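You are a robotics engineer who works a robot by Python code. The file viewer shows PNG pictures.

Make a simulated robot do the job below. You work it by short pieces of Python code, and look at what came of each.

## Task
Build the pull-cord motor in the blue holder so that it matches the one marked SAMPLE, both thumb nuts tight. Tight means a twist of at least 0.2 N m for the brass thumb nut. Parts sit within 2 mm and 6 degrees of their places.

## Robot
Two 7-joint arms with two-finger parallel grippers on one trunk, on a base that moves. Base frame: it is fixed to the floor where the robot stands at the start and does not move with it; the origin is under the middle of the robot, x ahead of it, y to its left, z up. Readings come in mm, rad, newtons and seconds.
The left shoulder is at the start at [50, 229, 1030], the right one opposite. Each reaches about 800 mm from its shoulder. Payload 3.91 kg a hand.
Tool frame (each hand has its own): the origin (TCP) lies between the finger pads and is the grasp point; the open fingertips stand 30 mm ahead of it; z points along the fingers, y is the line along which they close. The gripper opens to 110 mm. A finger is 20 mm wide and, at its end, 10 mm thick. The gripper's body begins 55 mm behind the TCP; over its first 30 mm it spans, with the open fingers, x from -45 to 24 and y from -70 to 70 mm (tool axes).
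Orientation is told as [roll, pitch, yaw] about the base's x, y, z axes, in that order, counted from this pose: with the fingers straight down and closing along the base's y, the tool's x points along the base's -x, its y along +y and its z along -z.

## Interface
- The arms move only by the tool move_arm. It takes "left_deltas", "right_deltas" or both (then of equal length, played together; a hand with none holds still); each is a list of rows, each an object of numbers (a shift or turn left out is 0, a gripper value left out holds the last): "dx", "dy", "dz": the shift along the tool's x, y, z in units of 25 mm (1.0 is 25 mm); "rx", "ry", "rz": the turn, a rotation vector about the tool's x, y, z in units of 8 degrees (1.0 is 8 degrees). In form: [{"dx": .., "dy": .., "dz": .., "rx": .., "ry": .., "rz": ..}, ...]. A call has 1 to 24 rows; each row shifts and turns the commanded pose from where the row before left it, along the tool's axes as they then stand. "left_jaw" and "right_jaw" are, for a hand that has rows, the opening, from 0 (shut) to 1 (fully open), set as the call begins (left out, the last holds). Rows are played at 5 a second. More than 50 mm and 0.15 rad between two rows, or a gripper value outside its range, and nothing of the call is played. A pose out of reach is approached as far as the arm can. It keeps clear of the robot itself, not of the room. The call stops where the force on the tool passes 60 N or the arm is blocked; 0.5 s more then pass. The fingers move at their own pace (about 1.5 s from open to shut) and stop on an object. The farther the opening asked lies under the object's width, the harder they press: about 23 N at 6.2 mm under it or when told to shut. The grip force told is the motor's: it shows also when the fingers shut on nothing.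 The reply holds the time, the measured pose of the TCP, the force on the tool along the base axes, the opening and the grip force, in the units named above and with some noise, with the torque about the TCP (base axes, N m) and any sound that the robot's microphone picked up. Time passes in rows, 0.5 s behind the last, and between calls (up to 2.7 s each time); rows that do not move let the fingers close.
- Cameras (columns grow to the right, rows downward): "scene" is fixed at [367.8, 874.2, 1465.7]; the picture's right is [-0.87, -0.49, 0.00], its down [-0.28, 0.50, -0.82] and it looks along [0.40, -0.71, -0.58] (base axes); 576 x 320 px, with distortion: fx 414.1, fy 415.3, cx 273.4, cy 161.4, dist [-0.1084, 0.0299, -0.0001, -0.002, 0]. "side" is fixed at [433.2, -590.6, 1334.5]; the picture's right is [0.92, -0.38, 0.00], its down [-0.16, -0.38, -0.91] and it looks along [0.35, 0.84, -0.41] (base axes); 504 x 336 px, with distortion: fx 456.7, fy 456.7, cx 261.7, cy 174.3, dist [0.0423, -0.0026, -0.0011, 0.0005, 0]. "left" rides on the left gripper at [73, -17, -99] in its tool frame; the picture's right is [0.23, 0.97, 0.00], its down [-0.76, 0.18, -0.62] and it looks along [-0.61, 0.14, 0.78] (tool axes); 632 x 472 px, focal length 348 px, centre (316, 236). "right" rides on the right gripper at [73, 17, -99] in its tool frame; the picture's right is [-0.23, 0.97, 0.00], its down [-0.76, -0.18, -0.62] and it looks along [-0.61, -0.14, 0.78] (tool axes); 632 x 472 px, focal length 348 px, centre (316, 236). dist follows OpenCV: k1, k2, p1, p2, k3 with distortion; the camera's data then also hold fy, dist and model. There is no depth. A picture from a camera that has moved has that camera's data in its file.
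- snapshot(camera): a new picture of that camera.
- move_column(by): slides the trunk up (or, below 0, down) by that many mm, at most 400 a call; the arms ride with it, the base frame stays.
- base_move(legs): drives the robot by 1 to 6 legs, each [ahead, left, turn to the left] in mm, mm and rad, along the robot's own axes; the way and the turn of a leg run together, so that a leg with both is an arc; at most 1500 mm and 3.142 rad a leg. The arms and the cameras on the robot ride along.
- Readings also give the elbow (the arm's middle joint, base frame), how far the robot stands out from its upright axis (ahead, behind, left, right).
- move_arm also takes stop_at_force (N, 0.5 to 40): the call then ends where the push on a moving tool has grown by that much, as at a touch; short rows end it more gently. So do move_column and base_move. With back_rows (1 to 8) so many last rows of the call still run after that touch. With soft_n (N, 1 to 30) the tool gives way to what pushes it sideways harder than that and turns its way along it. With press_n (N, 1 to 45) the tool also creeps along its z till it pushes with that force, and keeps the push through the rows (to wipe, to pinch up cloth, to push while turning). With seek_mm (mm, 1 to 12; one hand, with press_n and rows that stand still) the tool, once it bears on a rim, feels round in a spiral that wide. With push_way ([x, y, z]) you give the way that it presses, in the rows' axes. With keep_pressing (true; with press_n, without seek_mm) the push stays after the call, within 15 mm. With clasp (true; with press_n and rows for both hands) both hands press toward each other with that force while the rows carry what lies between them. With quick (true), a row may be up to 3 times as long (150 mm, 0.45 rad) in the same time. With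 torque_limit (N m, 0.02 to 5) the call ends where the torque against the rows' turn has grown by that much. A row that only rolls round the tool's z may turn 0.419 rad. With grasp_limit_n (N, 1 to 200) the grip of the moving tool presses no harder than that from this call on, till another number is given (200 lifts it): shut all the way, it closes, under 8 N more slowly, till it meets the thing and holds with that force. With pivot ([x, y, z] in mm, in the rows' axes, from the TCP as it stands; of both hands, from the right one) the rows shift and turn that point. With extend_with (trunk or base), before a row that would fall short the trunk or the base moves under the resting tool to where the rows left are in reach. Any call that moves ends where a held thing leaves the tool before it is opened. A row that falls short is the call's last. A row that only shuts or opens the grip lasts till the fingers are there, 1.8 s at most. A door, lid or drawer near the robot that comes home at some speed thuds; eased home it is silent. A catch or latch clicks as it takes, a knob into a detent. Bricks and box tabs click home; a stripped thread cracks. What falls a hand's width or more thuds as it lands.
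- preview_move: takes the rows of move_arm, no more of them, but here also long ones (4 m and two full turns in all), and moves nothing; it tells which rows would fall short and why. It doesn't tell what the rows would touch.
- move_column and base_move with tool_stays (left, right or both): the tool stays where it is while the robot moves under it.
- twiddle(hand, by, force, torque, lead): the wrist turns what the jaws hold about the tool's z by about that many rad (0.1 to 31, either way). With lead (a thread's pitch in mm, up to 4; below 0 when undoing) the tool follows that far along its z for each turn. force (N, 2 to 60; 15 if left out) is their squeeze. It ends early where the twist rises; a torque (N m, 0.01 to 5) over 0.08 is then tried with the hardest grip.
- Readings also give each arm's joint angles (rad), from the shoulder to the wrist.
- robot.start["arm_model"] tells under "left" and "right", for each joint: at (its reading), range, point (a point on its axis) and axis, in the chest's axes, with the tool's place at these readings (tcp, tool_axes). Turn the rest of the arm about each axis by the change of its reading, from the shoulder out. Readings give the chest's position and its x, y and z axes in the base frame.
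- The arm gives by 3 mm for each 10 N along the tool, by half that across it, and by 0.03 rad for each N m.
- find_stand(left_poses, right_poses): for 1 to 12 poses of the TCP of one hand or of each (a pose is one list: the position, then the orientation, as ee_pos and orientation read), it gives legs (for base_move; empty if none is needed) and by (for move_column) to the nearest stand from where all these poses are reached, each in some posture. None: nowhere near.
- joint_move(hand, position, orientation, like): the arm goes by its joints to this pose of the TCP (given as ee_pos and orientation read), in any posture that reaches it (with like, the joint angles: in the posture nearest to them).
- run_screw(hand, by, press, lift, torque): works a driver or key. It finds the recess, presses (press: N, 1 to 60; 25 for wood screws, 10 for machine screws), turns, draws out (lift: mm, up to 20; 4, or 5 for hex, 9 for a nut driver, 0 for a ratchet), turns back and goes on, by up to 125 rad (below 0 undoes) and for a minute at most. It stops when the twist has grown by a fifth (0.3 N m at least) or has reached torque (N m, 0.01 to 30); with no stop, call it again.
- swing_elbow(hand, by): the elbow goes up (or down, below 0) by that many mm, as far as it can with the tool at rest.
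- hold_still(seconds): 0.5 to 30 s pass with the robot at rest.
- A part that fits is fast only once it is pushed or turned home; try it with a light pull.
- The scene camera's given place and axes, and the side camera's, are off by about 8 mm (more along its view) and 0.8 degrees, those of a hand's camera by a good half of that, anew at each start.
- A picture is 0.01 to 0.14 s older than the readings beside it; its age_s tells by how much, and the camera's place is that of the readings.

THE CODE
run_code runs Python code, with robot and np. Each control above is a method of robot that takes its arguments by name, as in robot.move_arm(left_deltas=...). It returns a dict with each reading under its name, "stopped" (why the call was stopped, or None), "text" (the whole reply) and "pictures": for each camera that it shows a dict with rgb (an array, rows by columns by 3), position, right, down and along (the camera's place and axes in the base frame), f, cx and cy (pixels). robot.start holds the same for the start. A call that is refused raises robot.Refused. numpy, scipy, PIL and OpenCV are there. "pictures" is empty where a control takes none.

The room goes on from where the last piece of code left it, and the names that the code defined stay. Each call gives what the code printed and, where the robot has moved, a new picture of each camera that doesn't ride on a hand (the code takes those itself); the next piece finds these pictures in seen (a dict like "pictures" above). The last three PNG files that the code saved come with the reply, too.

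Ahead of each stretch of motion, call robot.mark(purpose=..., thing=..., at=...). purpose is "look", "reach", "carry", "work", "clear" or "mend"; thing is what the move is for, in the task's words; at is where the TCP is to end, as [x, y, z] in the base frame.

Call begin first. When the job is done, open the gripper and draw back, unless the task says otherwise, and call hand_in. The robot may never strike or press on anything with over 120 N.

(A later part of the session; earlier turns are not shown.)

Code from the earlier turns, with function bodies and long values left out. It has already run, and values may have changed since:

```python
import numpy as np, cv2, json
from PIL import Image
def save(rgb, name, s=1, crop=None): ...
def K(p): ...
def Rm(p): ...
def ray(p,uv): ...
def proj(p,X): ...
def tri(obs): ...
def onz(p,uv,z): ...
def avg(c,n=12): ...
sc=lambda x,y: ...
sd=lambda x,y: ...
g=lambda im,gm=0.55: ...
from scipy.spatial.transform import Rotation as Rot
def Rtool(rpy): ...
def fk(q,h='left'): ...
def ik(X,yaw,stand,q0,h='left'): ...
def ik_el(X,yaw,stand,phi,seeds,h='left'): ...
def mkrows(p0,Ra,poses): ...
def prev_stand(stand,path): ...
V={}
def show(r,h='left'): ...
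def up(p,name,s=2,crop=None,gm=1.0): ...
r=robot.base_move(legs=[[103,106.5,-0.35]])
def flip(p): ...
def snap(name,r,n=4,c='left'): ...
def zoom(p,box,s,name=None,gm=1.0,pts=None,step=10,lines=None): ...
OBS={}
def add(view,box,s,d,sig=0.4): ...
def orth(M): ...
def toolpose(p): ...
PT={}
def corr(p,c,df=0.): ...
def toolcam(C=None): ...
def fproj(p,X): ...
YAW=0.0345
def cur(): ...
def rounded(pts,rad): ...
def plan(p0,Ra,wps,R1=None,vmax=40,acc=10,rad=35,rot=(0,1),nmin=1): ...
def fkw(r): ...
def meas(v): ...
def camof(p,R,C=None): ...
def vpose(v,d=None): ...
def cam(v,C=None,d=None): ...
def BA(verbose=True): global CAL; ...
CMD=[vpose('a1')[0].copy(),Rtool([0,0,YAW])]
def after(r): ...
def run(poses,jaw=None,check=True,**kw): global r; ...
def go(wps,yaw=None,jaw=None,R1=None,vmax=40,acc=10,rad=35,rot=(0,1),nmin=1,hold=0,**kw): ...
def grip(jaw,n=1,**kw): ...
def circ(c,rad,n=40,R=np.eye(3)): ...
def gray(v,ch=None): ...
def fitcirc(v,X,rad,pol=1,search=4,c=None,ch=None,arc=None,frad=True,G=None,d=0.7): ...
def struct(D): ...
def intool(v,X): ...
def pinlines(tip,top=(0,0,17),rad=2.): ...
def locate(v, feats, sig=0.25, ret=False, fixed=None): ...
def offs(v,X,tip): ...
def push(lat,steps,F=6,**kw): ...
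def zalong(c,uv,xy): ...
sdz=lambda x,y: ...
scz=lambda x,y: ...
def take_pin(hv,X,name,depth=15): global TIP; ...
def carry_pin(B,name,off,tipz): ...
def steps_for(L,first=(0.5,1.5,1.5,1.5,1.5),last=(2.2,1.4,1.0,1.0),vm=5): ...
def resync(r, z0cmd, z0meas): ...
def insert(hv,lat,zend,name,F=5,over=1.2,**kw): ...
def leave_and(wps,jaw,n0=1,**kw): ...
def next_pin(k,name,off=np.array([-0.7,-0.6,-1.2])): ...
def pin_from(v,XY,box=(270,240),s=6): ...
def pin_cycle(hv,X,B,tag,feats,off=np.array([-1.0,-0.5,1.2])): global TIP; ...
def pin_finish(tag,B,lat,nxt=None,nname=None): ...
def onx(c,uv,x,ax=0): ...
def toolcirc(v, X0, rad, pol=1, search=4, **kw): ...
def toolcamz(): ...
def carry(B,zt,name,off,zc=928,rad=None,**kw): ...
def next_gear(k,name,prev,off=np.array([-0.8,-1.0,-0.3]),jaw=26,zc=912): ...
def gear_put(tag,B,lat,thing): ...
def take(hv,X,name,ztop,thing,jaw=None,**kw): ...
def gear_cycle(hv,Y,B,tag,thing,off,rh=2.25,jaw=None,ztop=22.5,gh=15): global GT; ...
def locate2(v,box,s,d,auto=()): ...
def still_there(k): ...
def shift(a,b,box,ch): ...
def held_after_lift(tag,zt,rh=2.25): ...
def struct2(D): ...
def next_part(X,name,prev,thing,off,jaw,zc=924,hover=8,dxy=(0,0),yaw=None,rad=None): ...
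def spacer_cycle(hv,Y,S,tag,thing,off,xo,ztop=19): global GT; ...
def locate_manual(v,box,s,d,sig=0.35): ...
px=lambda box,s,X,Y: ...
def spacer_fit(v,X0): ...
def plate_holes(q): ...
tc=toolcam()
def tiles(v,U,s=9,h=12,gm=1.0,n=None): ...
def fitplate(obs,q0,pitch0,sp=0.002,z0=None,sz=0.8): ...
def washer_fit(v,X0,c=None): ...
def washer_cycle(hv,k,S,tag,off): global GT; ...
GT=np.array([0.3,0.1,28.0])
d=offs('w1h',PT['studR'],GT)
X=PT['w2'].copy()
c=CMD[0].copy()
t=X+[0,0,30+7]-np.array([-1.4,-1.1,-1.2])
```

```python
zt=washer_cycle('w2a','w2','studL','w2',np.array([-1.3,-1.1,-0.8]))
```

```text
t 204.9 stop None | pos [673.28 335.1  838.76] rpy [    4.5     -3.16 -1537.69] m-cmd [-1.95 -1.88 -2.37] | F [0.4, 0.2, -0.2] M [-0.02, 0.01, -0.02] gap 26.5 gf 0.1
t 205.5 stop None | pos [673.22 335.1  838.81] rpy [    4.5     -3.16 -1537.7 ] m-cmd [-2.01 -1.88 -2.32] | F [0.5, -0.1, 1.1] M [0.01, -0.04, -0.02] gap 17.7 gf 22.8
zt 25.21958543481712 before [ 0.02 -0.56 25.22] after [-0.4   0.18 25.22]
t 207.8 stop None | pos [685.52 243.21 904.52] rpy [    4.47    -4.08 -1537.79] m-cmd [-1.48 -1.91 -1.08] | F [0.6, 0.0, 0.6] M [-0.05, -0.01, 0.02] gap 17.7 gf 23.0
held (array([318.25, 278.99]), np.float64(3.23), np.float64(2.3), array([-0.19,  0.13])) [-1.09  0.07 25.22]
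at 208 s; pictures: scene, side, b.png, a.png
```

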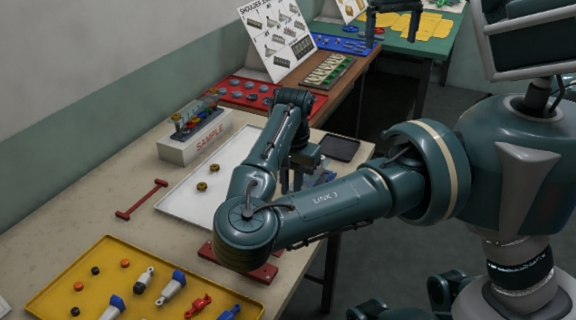

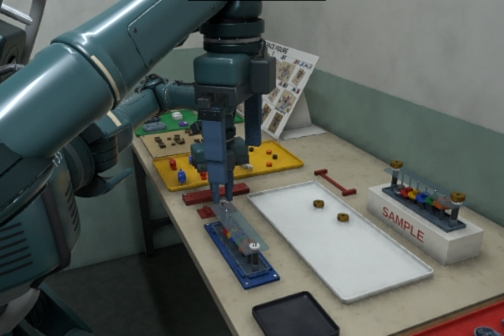

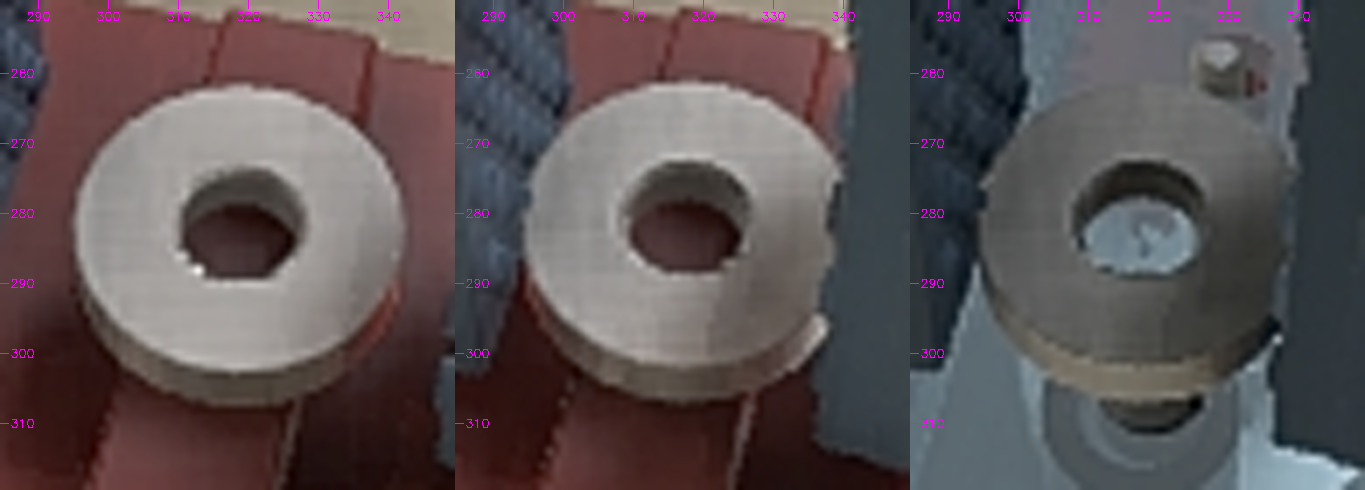

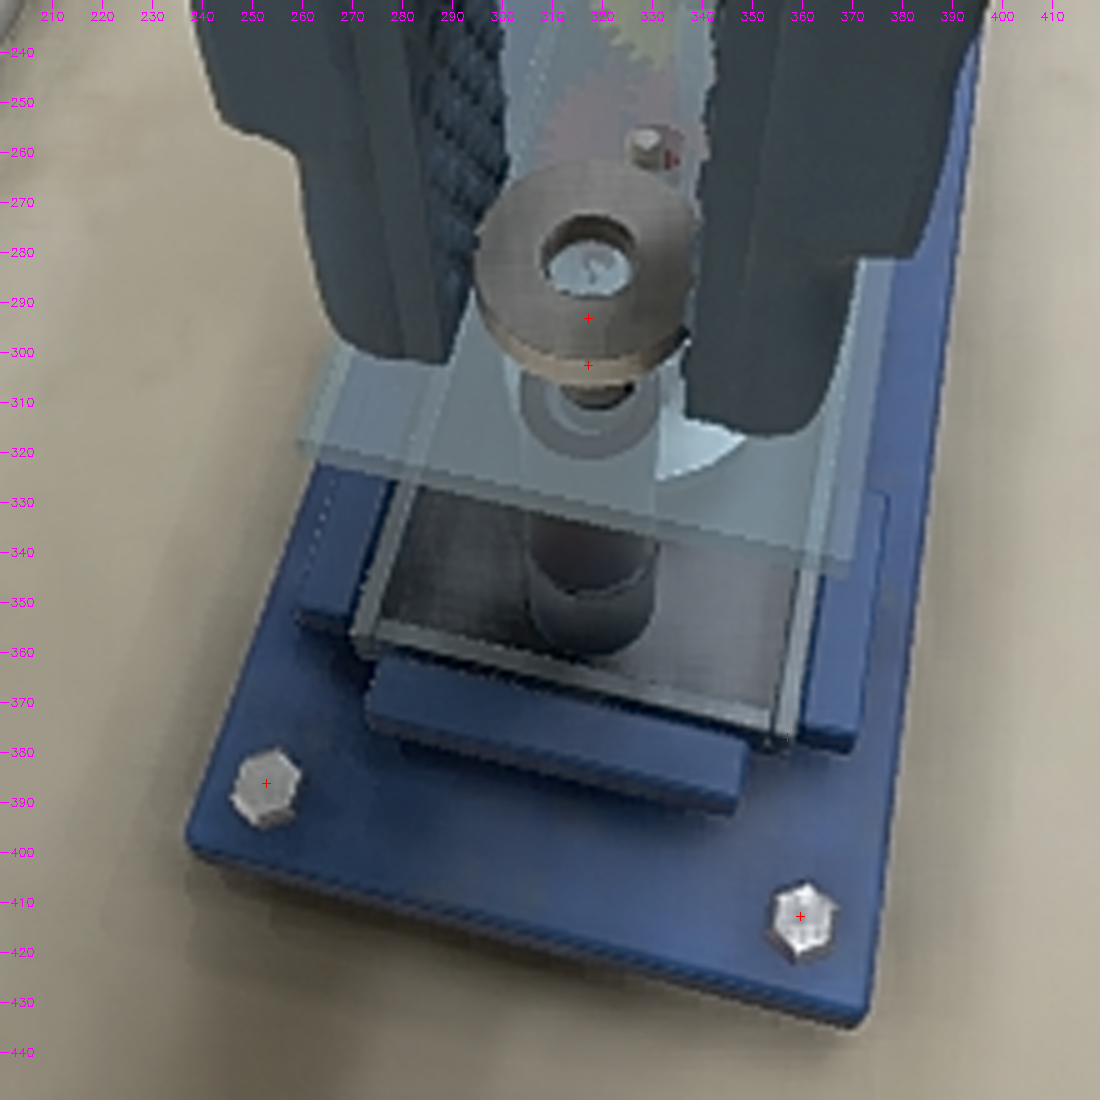

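```python
locate_manual('w2h',(200,230),5,dict(hsFL=(266,785),hsNL=(804,918),rimNL=(792,740)))
GT=np.array([-0.25,0.15,28.1]);d=offs('w2h',PT['studL'],GT);print(d)
assert np.abs(d[:2]).max()<2.5
robot.mark(purpose='work',thing='white washer onto the left stud',at=[685.6,244.2,893])
insert('w2h',[d[0],d[1]],863.0+29.8,'w2i',F=4,first=(0.4,1.3,1.4,1.4,1.4),over=0.0)
print('z',vpose('w2i')[0][2])
zoom(V['w2i'],(250,230,390,370),7,'a.png',gm=0.7);
```

```text
w2h corr [ 0.38 -0.26 -0.61 -0.07 -0.03 -0.06] {'hsFL': 0.26, 'hsNL': 0.21, 'rimNL': 0.26}
[-0.5   1.43 -4.56]
t 209.8 stop None | pos [685.73 244.96 894.12] rpy [    3.63    -4.48 -1537.81] m-cmd [-0.77 -1.59 -0.36] | F [-0.2, 0.6, 0.0] M [0.0, 0.02, 0.0] gap 17.7 gf 23.3
z 894.1244601648791
at 210 s; pictures: scene, side, a.png
```

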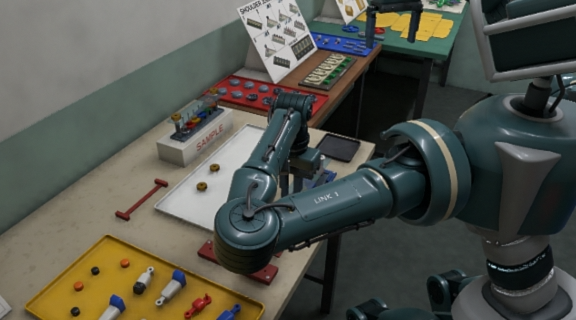

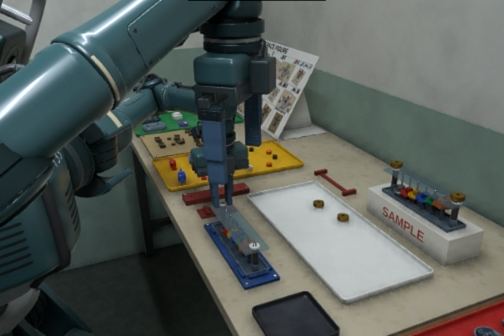

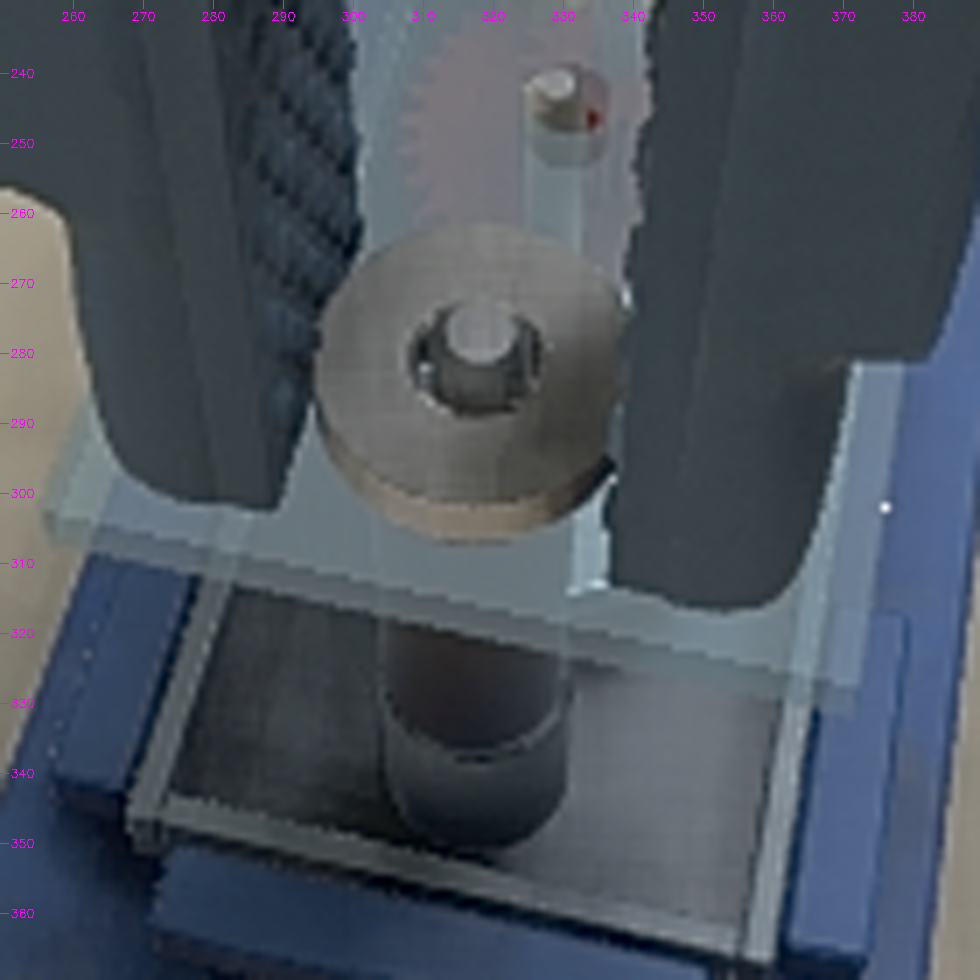

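```python
c=CMD[0].copy()
robot.mark(purpose='clear',thing='white washer, seated',at=[float(c[0]),float(c[1]),915])
run([(CMD[0]+[0,0,-0.8],CMD[1])],jaw=38,check=False);snap('n1r',r)
print(PT['nutA'],PT['nutB']);assert still_there('nutA')
X=PT['nutA'].copy();X[2]=817.0;robot.mark(purpose='reach',thing='first brass thumb nut',at=[X[0],X[1],X[2]+22])
c=CMD[0].copy();t=X+[0,0,30+8]-np.array([-1.2,-1.3,-0.7])
go([[c[0],c[1],922],[t[0],t[1],922],t],rad=[15,50],vmax=32,acc=9,hold=1,yaw=YAW,rot=(0.1,0.95));snap('n1a',r)
print(r['left_joint angles'])
c=cam('n1a');u,rr,s=fitcirc('n1a',X,3.2,1,search=6,ch=[.5,.5,0]);Y=onz(c,u,817.0);print(u,rr,s,Y,intool('n1a',Y))
Image.fromarray(np.hstack([zoom(V['n1r'],(270,240,370,350),7,gm=0.8),zoom(V['n1a'],(270,240,370,350),7,lines=[fproj(c,circ(Y,13.5)),fproj(c,circ(Y-[0,0,10],13.5)),fproj(c,circ(Y,3.2))])])).save('a.png')
save(V['n1a']['rgb'],'b.png',1.5)
```

```text
t 210.6 stop None | pos [684.79 244.81 892.62] rpy [    3.7     -5.02 -1537.85] m-cmd [-1.71 -1.74 -1.07] | F [1.0, -0.5, 0.5] M [-0.03, 0.01, 0.01] gap 37.6 gf 0.0
[928.45 254.64 816.57] [947.25 174.24 816.19]
nutA match with start picture 0.99
t 214.2 stop None | pos [928.78 253.82 856.  ] rpy [-5.68 -2.53 35.68] m-cmd [-0.87 -2.12  0.3 ] | F [0.0, 0.2, -1.1] M [0.01, 0.01, -0.01] gap 37.6 gf 0.0
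[1.34, 1.368, -1.253, 1.452, 1.515, -1.649, 0.808]
[317.01 298.49] 3.2111810452330047 2.4839908168882565 [928.51 253.8  817.  ] [ 0.37  0.21 39.  ]
at 214 s; pictures: scene, side, a.png, b.png
```

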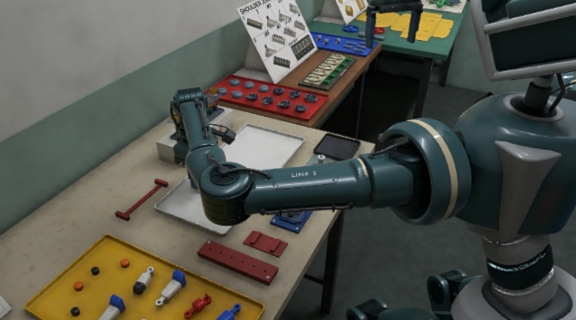

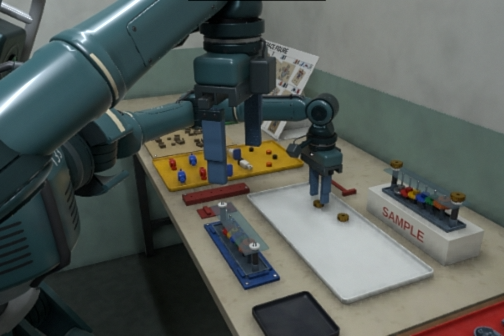

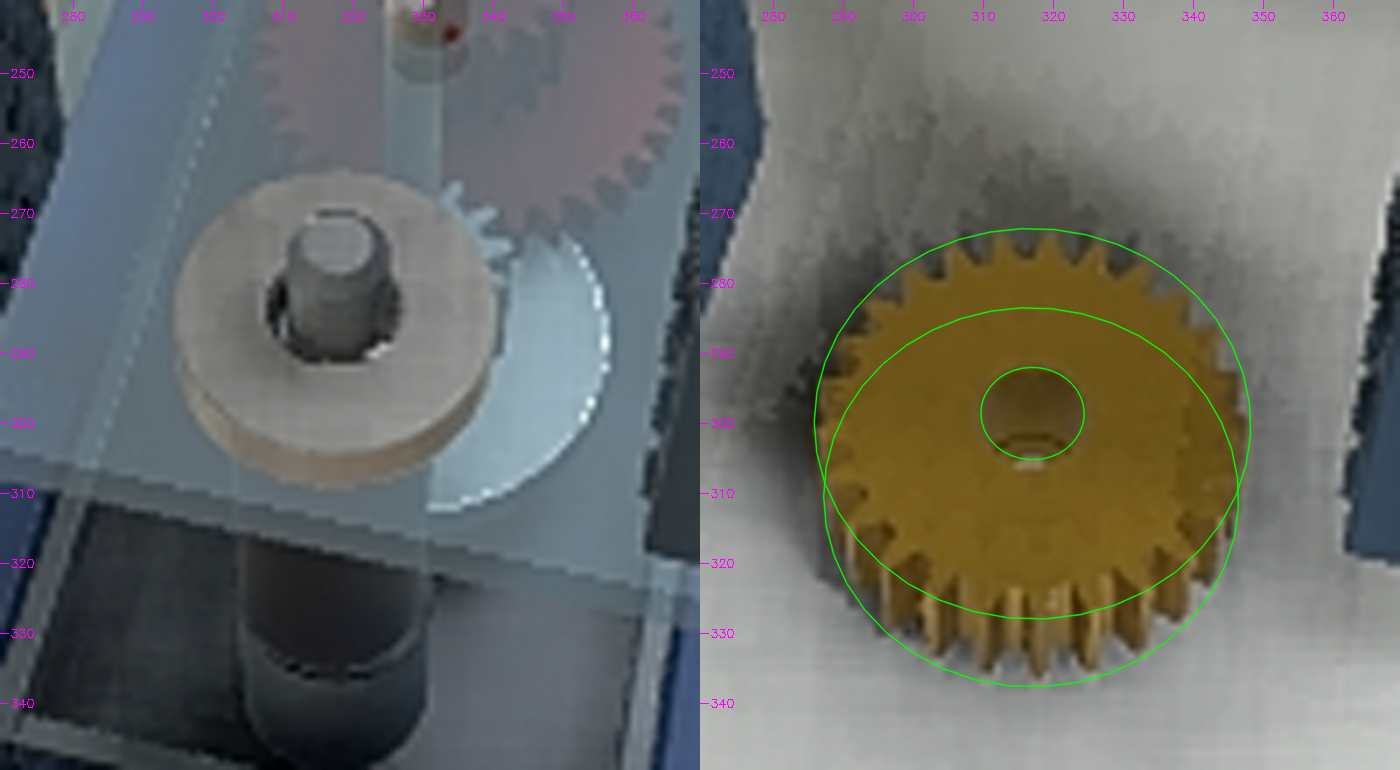

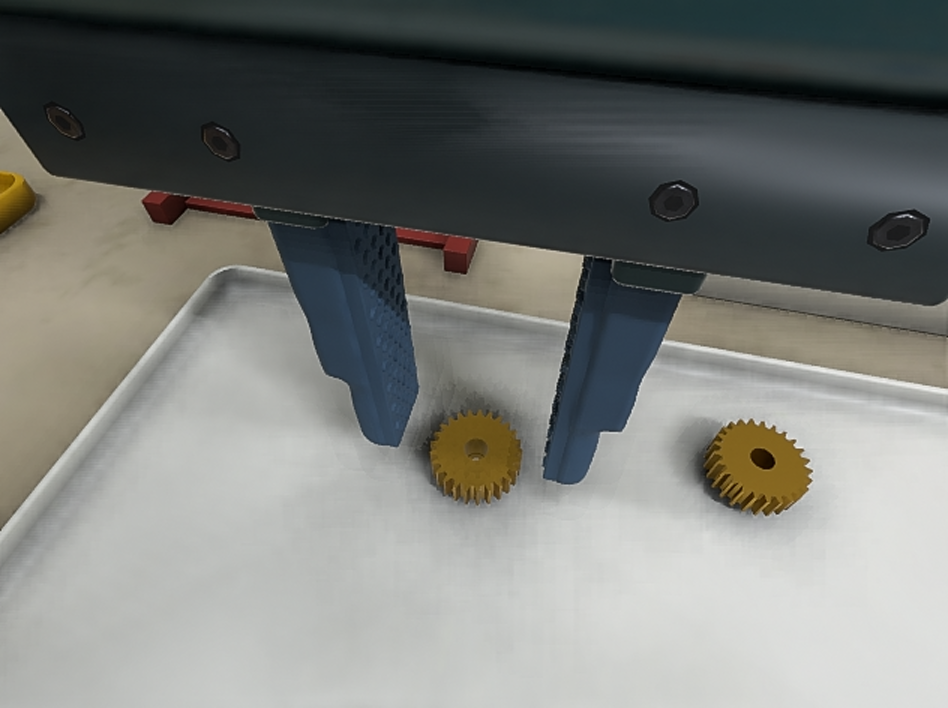

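```python
OBS[('n1a','nutA')]=(u[0],u[1],0.3)
uB=fitcirc('n1a',PT['nutB'],3.2,1,search=6,ch=[.5,.5,0]);print(uB);OBS[('n1a','nutB')]=(*uB[0],0.3)
print(tri([(cam(v),OBS[(v,'nutA')][:2]) for v in('n1a','g5a','g6a')]),tri([(cam(v),OBS[(v,'nutB')][:2]) for v in('n1a','g6a','d2')]))
Y=onz(cam('n1a'),u,816.4)
def nut_fit(v,zt): 
    a=toolcirc(v,[0,0,zt],3.2,ch=[.5,.5,0],frad=False);return onz(tc,a[0],zt),round(a[2],1)
def nut_cycle(hv,Y,S,tag,off):
    d=offs(hv,Y,np.array([0,0,19.5]));go([CMD[0]+d],acc=5,jaw=33,hold=1);snap(tag+'g0',r)
    zt=(intool(tag+'g0',Y)[2]+19.5)/2;print('zt',zt,nut_fit(tag+'g0',zt))
    grip(0);snap(tag+'g',r);print(nut_fit(tag+'g',zt))
    assert 20<r['left_finger_gap']<27
    robot.mark(purpose='carry',thing='brass thumb nut onto its stud',at=[PT[S][0],PT[S][1],905])
    carry(PT[S],871.25+zt+15.2+4,tag+'h',off,zc=928,rad=[55,15])
    print(nut_fit(tag+'h',zt))
    Image.fromarray(np.hstack([zoom(V[tag+v],(280,240,355,325),6,gm=0.7,lines=[fproj(tc,circ([0,0,zt],3.2)),fproj(tc,circ([0,0,zt+9.3],13))]) for v in('g0','g','h')])).save('b.png')
    c=cam(tag+'h')
    zoom(V[tag+'h'],(160,230,480,430),4.3,'a.png',gm=0.7,pts=fproj(c,[PT[k] for k in PT if k[:2] in('hs','st') or k in('ax6','ax5c','rimNL')]+[[*PT[S][:2],866]]))
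    return zt
zt=nut_cycle('n1a',Y,'studL','n1',np.array([-1.3,-1.0,-0.8]))
```

```text
(array([507.96, 305.31]), np.float64(3.3332719978876133), np.float64(6.471308645011549))
(array([928.7 , 254.24, 816.18]), [0.41, 0.18, 0.36]) (array([947.34, 173.99, 816.14]), [0.42, 0.18, 0.25])
t 215.3 stop None | pos [928.13 254.48 835.97] rpy [-4.69 -2.52 35.2 ] m-cmd [-1.51 -1.63  0.37] | F [-0.8, 0.5, 0.0] M [0.02, 0.0, 0.0] gap 32.6 gf 0.0
zt 19.53539626682232 (array([ 0.19, -0.16, 19.54]), np.float64(2.4))
t 216.1 stop None | pos [928.19 254.49 835.92] rpy [-4.61 -2.61 35.26] m-cmd [-1.45 -1.62  0.33] | F [0.5, 1.1, 0.1] M [0.02, 0.01, 0.01] gap 22.9 gf 22.8
(array([-0.23,  0.09, 19.54]), np.float64(2.0))
t 218.8 stop None | pos [685.78 244.47 909.46] rpy [-4.67 -2.42 35.07] m-cmd [-1.22 -0.55 -1.33] | F [0.1, 1.1, -1.6] M [0.02, 0.01, 0.02] gap 22.9 gf 22.8
(array([-0.16,  0.12, 19.54]), np.float64(5.1))
at 219 s; pictures: scene, side, b.png, a.png
```

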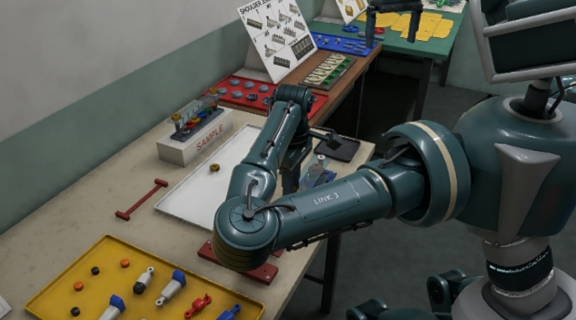

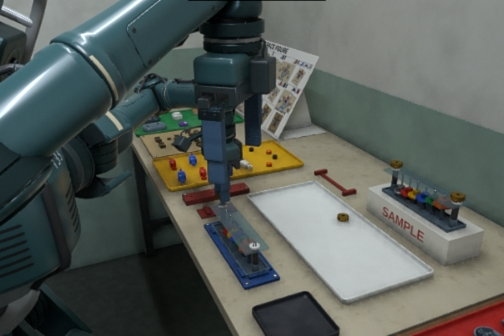

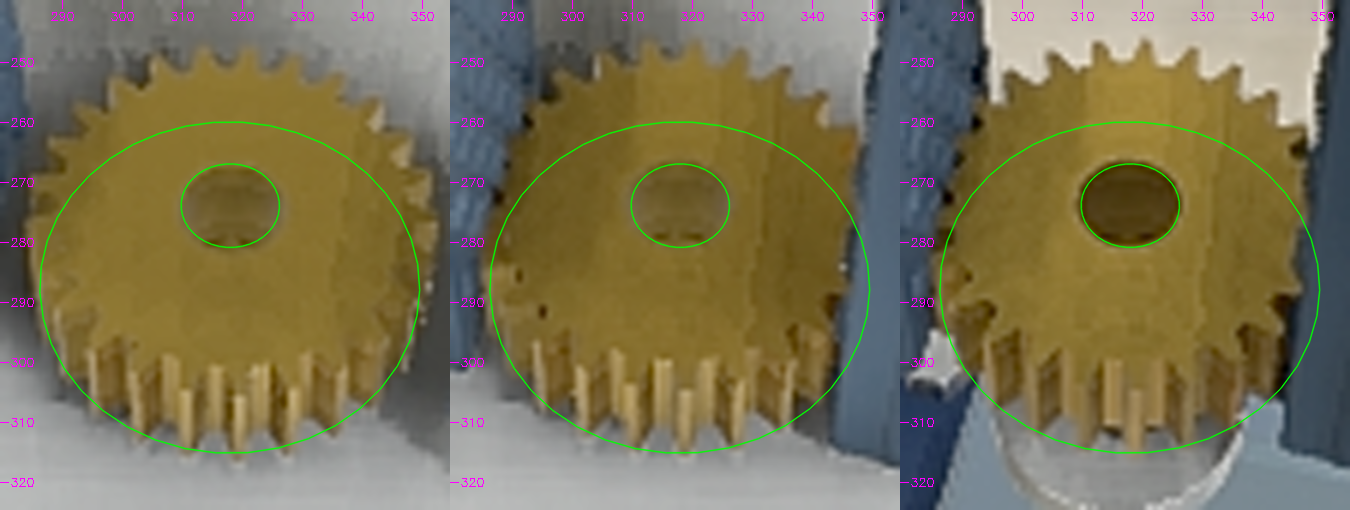

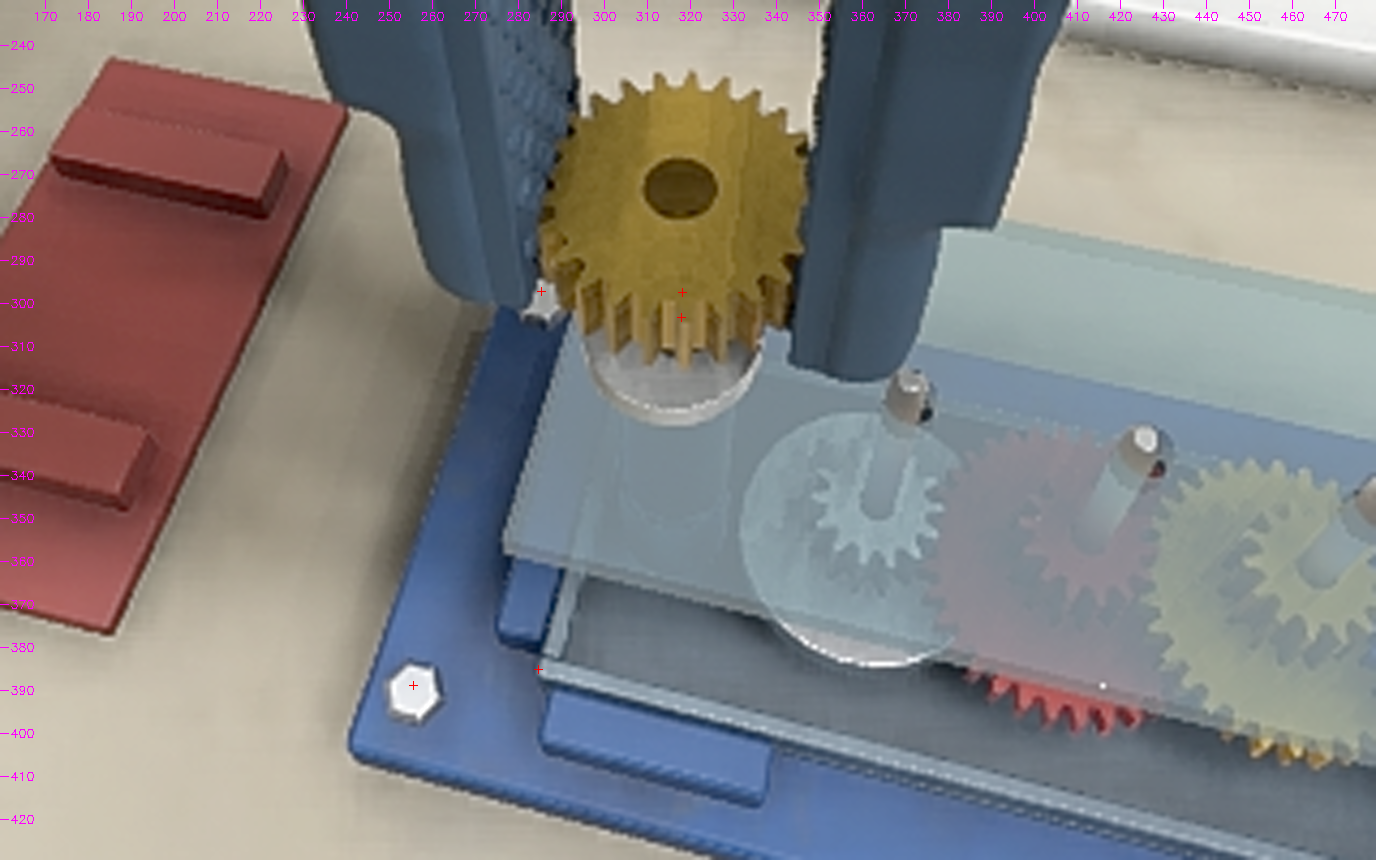

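```python
locate_manual('n1h',(160,230),4.3,dict(hsNL=(413,689),rimNL=(538,675)))
GT=np.array([0.05,0.1,34.3]);d=offs('n1h',PT['studL'],GT);print(d)
assert np.abs(d[:2]).max()<2.5
robot.mark(purpose='work',thing='set the brass thumb nut on the left stud',at=[685.6,244,904])
z0=vpose('n1h')[0][2];zc=CMD[0][2]
push(d[:2],[0.4,1.2,1.2,1.2,1.0,1.0,1.0,1.0,1.0],F=4);resync(r,zc,z0);snap('n1i',r)
print('travel',z0-vpose('n1i')[0][2]);print([l for l in r['text'].split('\n') if 'allow' in l])
zoom(V['n1i'],(220,230,440,410),6,'a.png',gm=0.7,pts=fproj(cam('n1i'),[PT['hsNL'],PT['rimNL']]));
```

```text
n1h corr [ 0.52  0.2   0.16  0.01 -0.06  0.05] {'hsNL': 0.18, 'rimNL': 0.22}
[-0.64 -0.59 -4.06]
t 221.3 stop stopped in row 9 (left hand): the force on the tool changed by as much as was asked; the commanded pose now lies on the row's line, as far along as the tool got | pos [684.78 244.17 902.66] rpy [-4.47 -3.04 35.33] m-cmd [-1.58 -0.26  0.87] | F [0.5, 0.3, 0.6] M [0.0, 0.02, -0.01] gap 22.9 gf 22.8
   >> stopped in row 9 (left hand): the force on the tool changed by as much as was asked; the commanded pose now lies on the row's line, as far along as the tool got
travel 6.955774749078614
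["left joints allow a turn about the tool's z of: [4.363, -1.571]"]
at 221 s; pictures: scene, side, a.png
```

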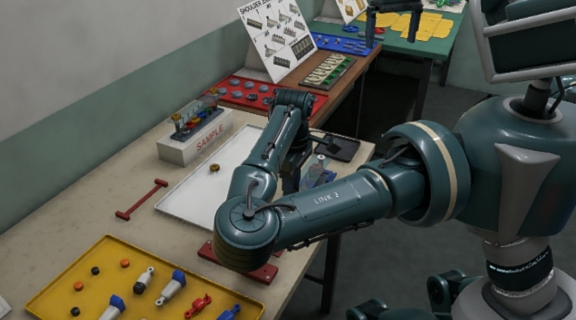

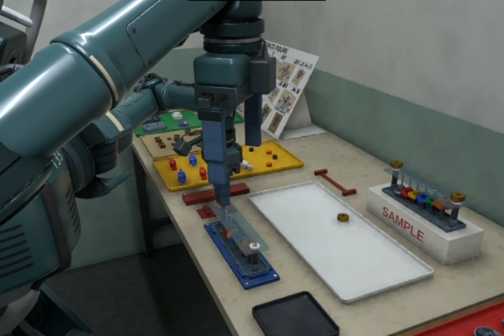

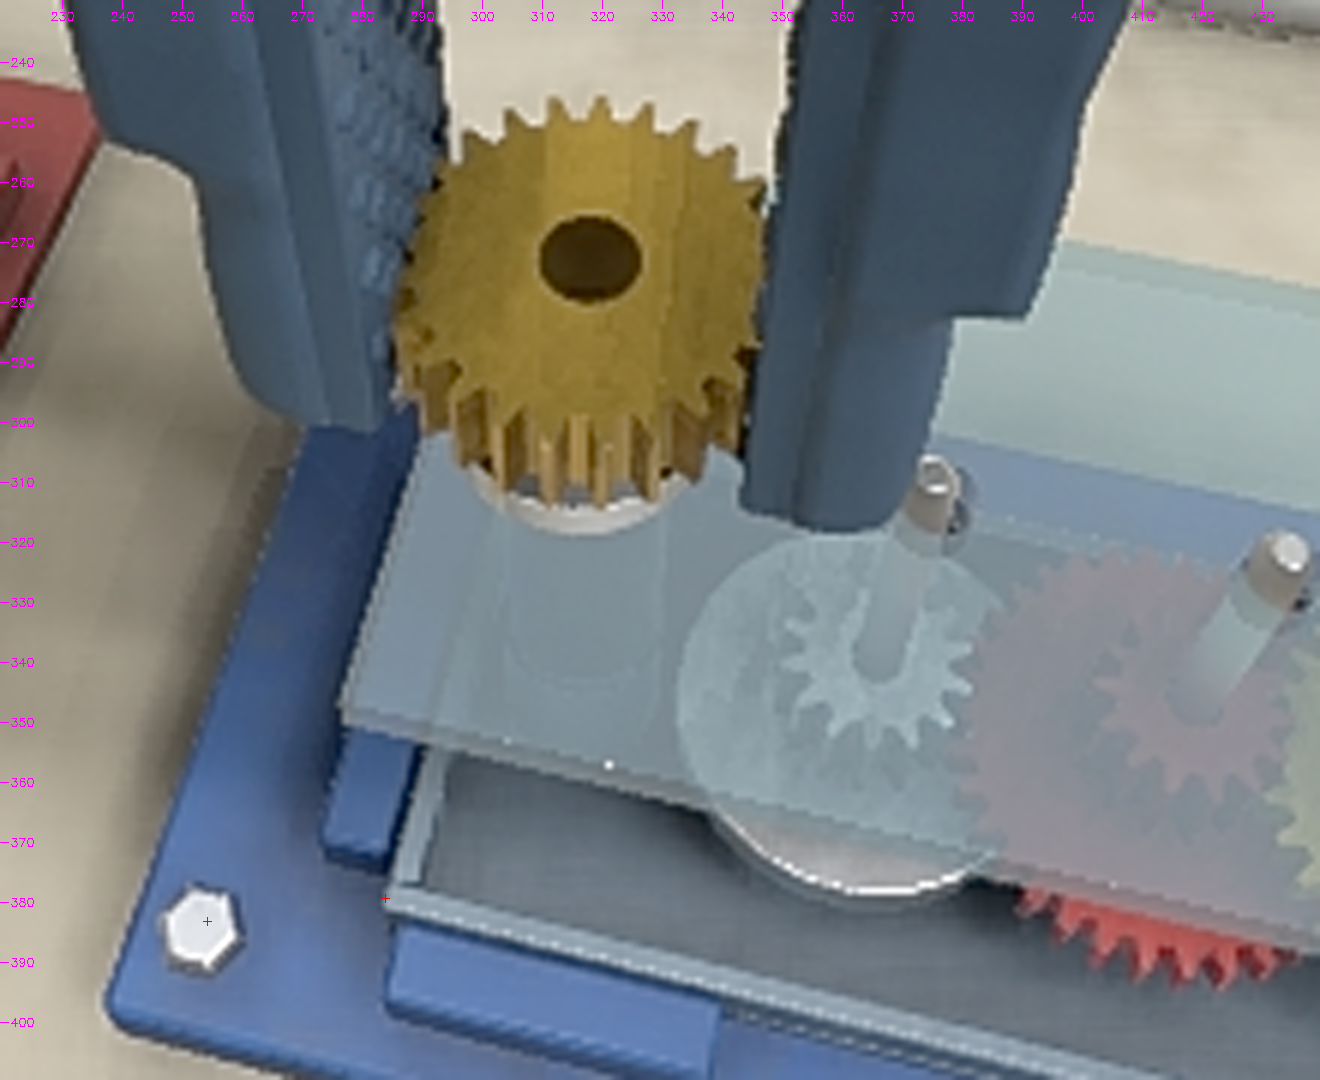

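```python
robot.mark(purpose='work',thing='screw on the left brass thumb nut',at=[685.6,244,900])
def first_turn(angle):
    global r
    st=[0.15,0.3]+[0.4]*int((angle-0.75)/0.4+.5)+[0.3];rows=[dict(rz=a/np.radians(8)) for a in st]
    pv=robot.preview_move(left_deltas=rows);print(pv['text']);assert 'every row' in pv['text']
    r=robot.move_arm(left_deltas=rows,press_n=4,torque_limit=0.15)
    CMD[1]=CMD[1]@Rot.from_rotvec([0,0,sum(st)]).as_matrix();after(r);print(sum(st),r['left_joint angles'],r['left_ee_pos'],r['left_orientation'])
first_turn(3.95);snap('n1j',r)
save(V['n1j']['rgb'],'a.png',2)
```

```text
every row is in reach
t 224.5 stop None | pos [684.96 243.3  901.87] rpy [  -1.07    7.94 2366.81] m-cmd [-1.4  -1.13 -1.95] | F [1.9, 3.5, 2.8] M [0.19, -0.05, 0.01] gap 22.8 gf 22.9
3.95 [1.328, 1.773, -1.077, 2.438, 1.794, -1.693, -2.529] [685.4, 243.2, 901.6] [-0.002, 0.007, 2.366]
at 224 s; pictures: scene, side, a.png
```

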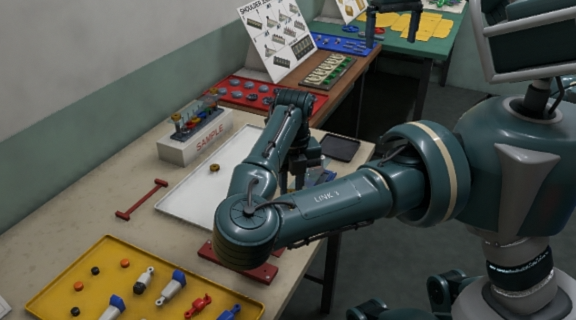

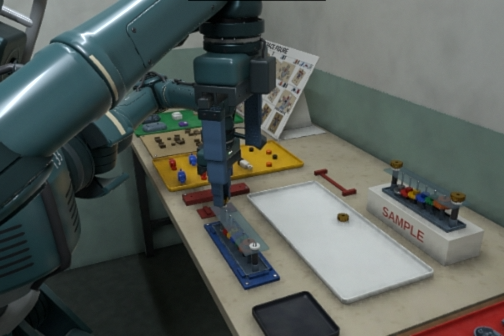

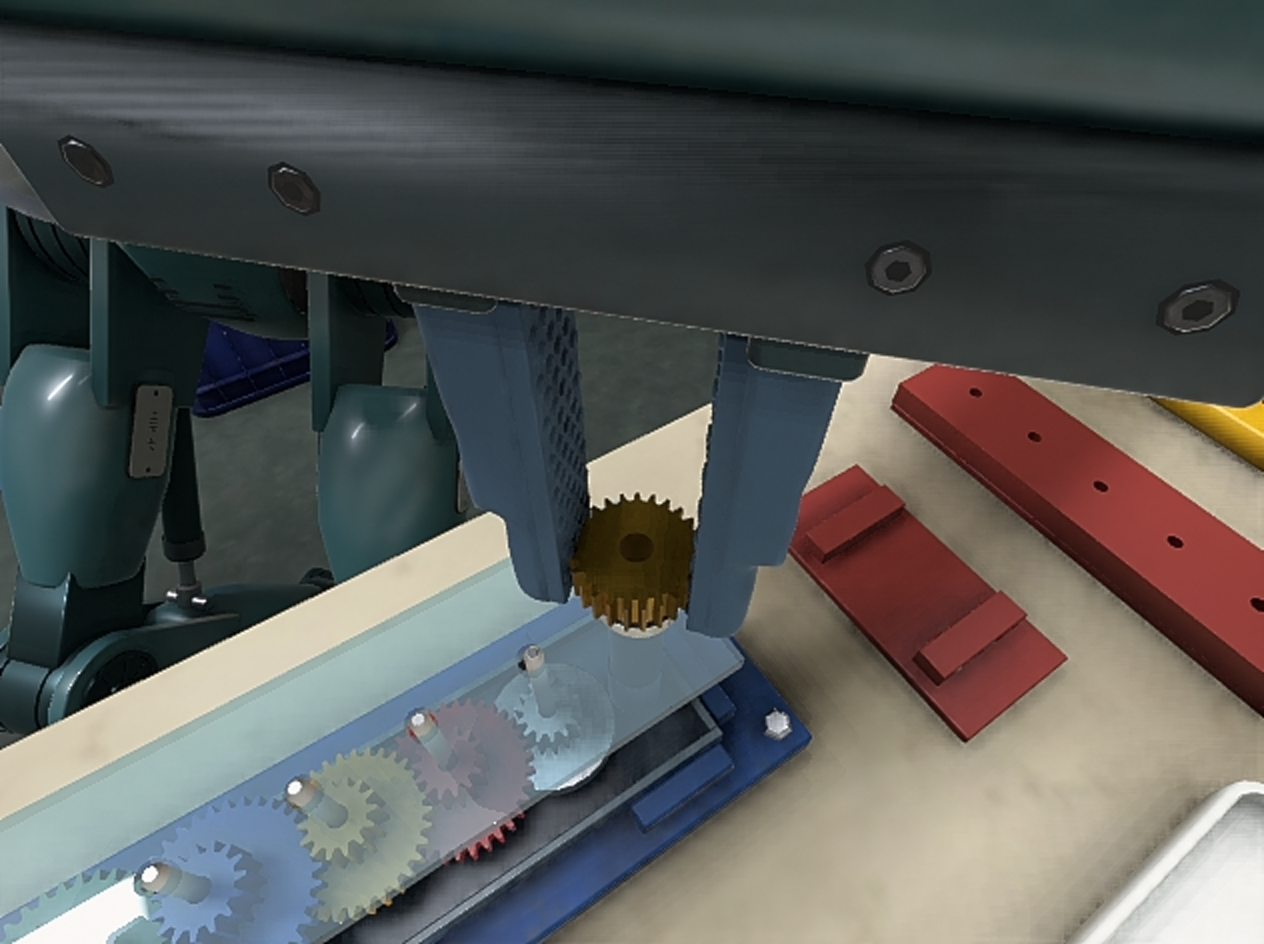

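```python
robot.mark(purpose='work',thing='brass thumb nut, screw it tight',at=[685.6,244.0,900.0])
r=robot.twiddle(hand='left',by=20,force=15,torque=0.3,lead=1)
print(r['text'])
snap('n1t',r)
save(V['n1t'],'a.png') if False else Image.fromarray(V['n1t']['rgb']).save('a.png')
```

```text
time: 288.2
left_ee_pos: [686.2, 245.0, 898.7]
left_orientation: [0.0, 0.0, 2.351]
left_ft_force: [0.7, 0.3, -0.5]
left_mean force: [0.01, 0.09, -0.14]
left_moment: [-0.02, 0.0, 0.03]
left_finger_gap: 35.7
left_gripper_force: 0.1
left_joint angles: [0.815, 1.881, -0.663, 2.435, 1.841, -1.524, -2.588]
left_elbow: [600.2, 531.2, 1101.1]
right_ee_pos: [601.1, -111.7, 1146.5]
right_orientation: [0.003, -0.001, -0.699]
right_ft_force: [0.1, 0.2, 0.1]
right_mean force: [-0.12, 0.06, 0.0]
right_moment: [-0.01, 0.03, 0.04]
right_finger_gap: 110.2
right_gripper_force: 0.1
right_joint angles: [2.149, 0.005, -1.358, 1.068, -1.124, 2.004, -1.915]
right_elbow: [358.8, -232.5, 1202.9]
trunk travel left (down, up): [-249.0, 254.0]
robot x, y, heading: [258.8, 129.1, -0.702]
stands out: [460.0, 295.0, 598.0, 295.0]
chest position: [259.7, 127.8, 1029.1]
chest axes: [[0.7656, -0.6433, 0.0], [0.6433, 0.7656, 0.0], [0.0, 0.0, 1.0]]
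fingers rolled: 18.85
strokes: 7
at 288 s; pictures: scene, side, a.png
```

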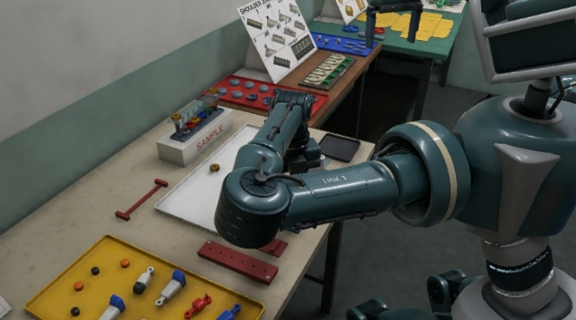

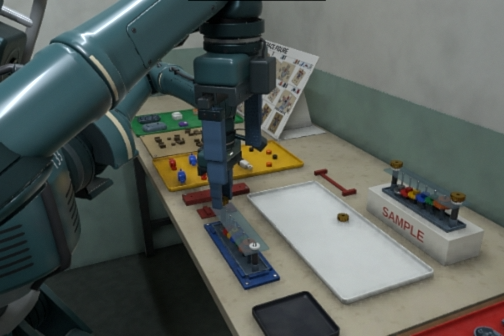

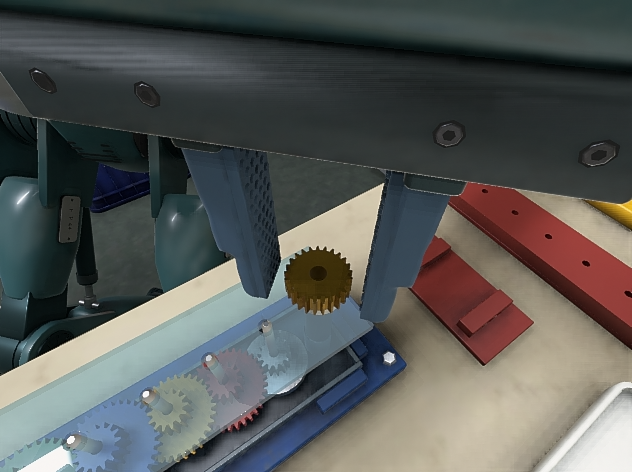

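```python
print(r['stopped'],{k:r[k] for k in r if k not in('text','pictures') and not k.startswith(('left_','right_','chest'))})
p,R=vpose('n1t');print(p,R)
for zt in (15,16,17,18,19,20):
    try: print(zt,nut_fit('n1t',zt))
    except Exception as e: print(zt,e)
c=cam('n1t')
zoom(V['n1t'],(255,225,395,345),8,'a.png',gm=0.7,lines=[fproj(c,circ([*PT['studL'][:2],z],rr)) for z,rr in((881,3.2),(881,13),(866,6))])
print(intool('n1t',[*PT['studL'][:2],881]))
```

```text
None {'stopped': None, 'time': 288.2, 'trunk travel left (down, up)': [-249.0, 254.0], 'robot x, y, heading': [258.8, 129.1, -0.702], 'stands out': [460.0, 295.0, 598.0, 295.0], 'fingers rolled': 18.85, 'strokes': 7}
[685.55 244.5  898.74] [[ 0.7  -0.71  0.  ]
 [-0.71 -0.7   0.  ]
 [ 0.   -0.   -1.  ]]
15 (array([ 2.41, -0.53, 15.  ]), np.float64(2.5))
16 (array([ 1.78, -0.41, 16.  ]), np.float64(2.5))
17 (array([ 1.16, -0.25, 17.  ]), np.float64(2.5))
18 (array([ 0.55, -0.11, 18.  ]), np.float64(2.5))
19 (array([-0.07,  0.02, 19.  ]), np.float64(2.4))
20 (array([-0.7 ,  0.16, 20.  ]), np.float64(2.4))
[ 0.44  0.24 17.74]
at 288 s; pictures: a.png
```

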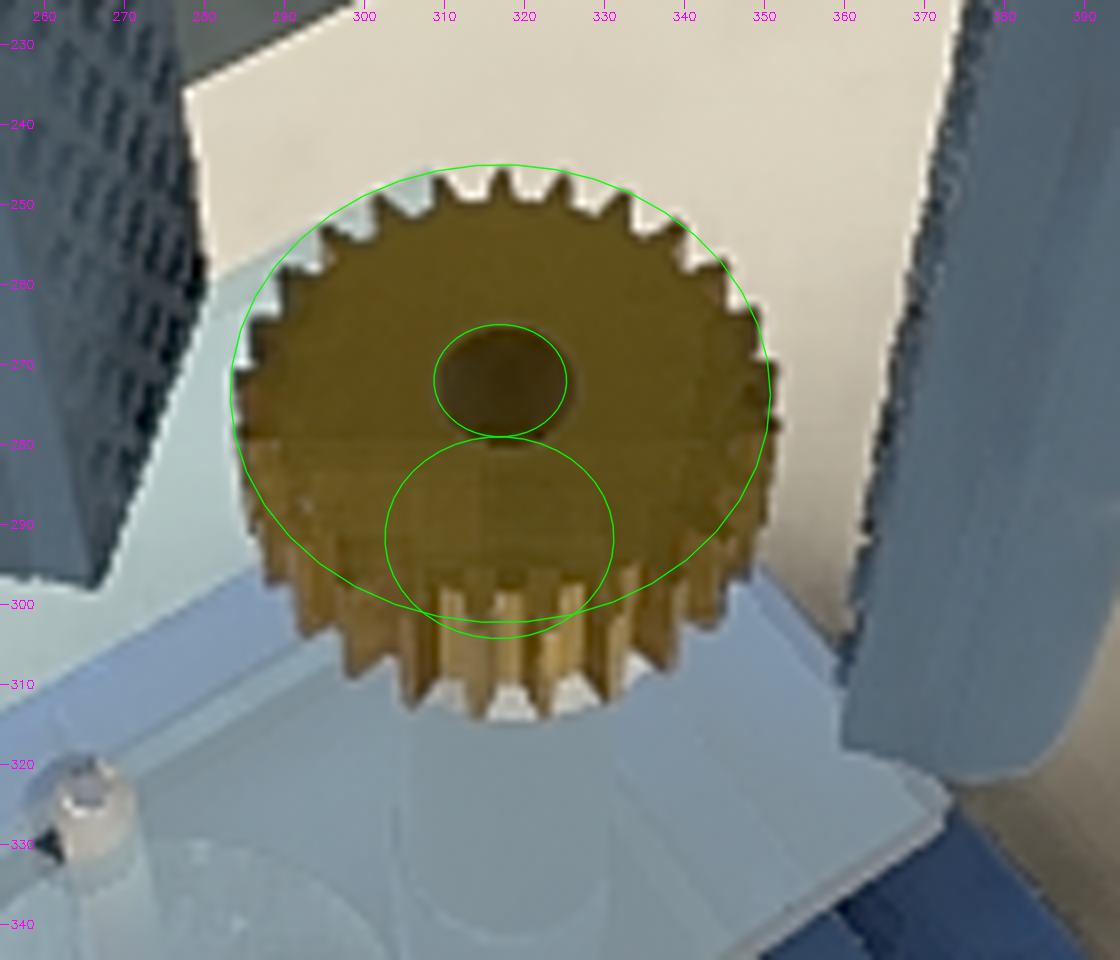

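```python
r=robot.twiddle(hand='left',by=10,force=15,torque=0.3,lead=0.8)
print(r['text'])
snap('n1u',r)
c=cam('n1u')
for zt in (16,17,18,19):
    print(zt,nut_fit('n1u',zt))
print(vpose('n1u')[0],intool('n1u',[*PT['studL'][:2],881]))
zoom(V['n1u'],(255,225,395,345),8,'a.png',gm=0.7,lines=[fproj(c,circ([*PT['studL'][:2],z],rr)) for z,rr in((881,3.2),(881,13))])
```

```text
time: 331.9
left_ee_pos: [686.4, 243.0, 897.9]
left_orientation: [0.001, -0.002, -1.903]
left_ft_force: [-0.1, -0.3, 0.0]
left_mean force: [0.04, -0.02, 0.16]
left_moment: [0.01, 0.01, 0.04]
left_finger_gap: 36.4
left_gripper_force: 0.0
left_joint angles: [0.63, 1.974, -0.541, 2.433, 1.881, -1.408, -0.592]
left_elbow: [593.0, 527.7, 1128.8]
right_ee_pos: [601.1, -111.6, 1146.5]
right_orientation: [0.003, -0.001, -0.699]
right_ft_force: [0.5, 0.4, 0.3]
right_mean force: [0.13, 0.04, -0.31]
right_moment: [-0.06, 0.04, 0.01]
right_finger_gap: 110.2
right_gripper_force: 0.1
right_joint angles: [2.149, 0.005, -1.358, 1.068, -1.124, 2.004, -1.915]
right_elbow: [358.8, -232.5, 1202.9]
trunk travel left (down, up): [-249.0, 254.0]
robot x, y, heading: [258.8, 129.1, -0.702]
stands out: [460.0, 295.0, 590.0, 295.0]
chest position: [259.7, 127.8, 1029.1]
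chest axes: [[0.7656, -0.6433, 0.0], [0.6433, 0.7656, 0.0], [0.0, 0.0, 1.0]]
fingers rolled: 6.946
strokes: 5
stopped: it turns too hard, or the strokes slip, at about 0.25 N m
16 (array([ 1.35, -0.26, 16.  ]), np.float64(8.7))
17 (array([ 0.73, -0.13, 17.  ]), np.float64(8.7))
18 (array([ 0.11,  0.  , 18.  ]), np.float64(8.6))
19 (array([-0.52,  0.14, 19.  ]), np.float64(8.6))
[686.21 243.59 897.39] [ 0.27 -0.64 16.39]
at 332 s; pictures: scene, side, a.png
```

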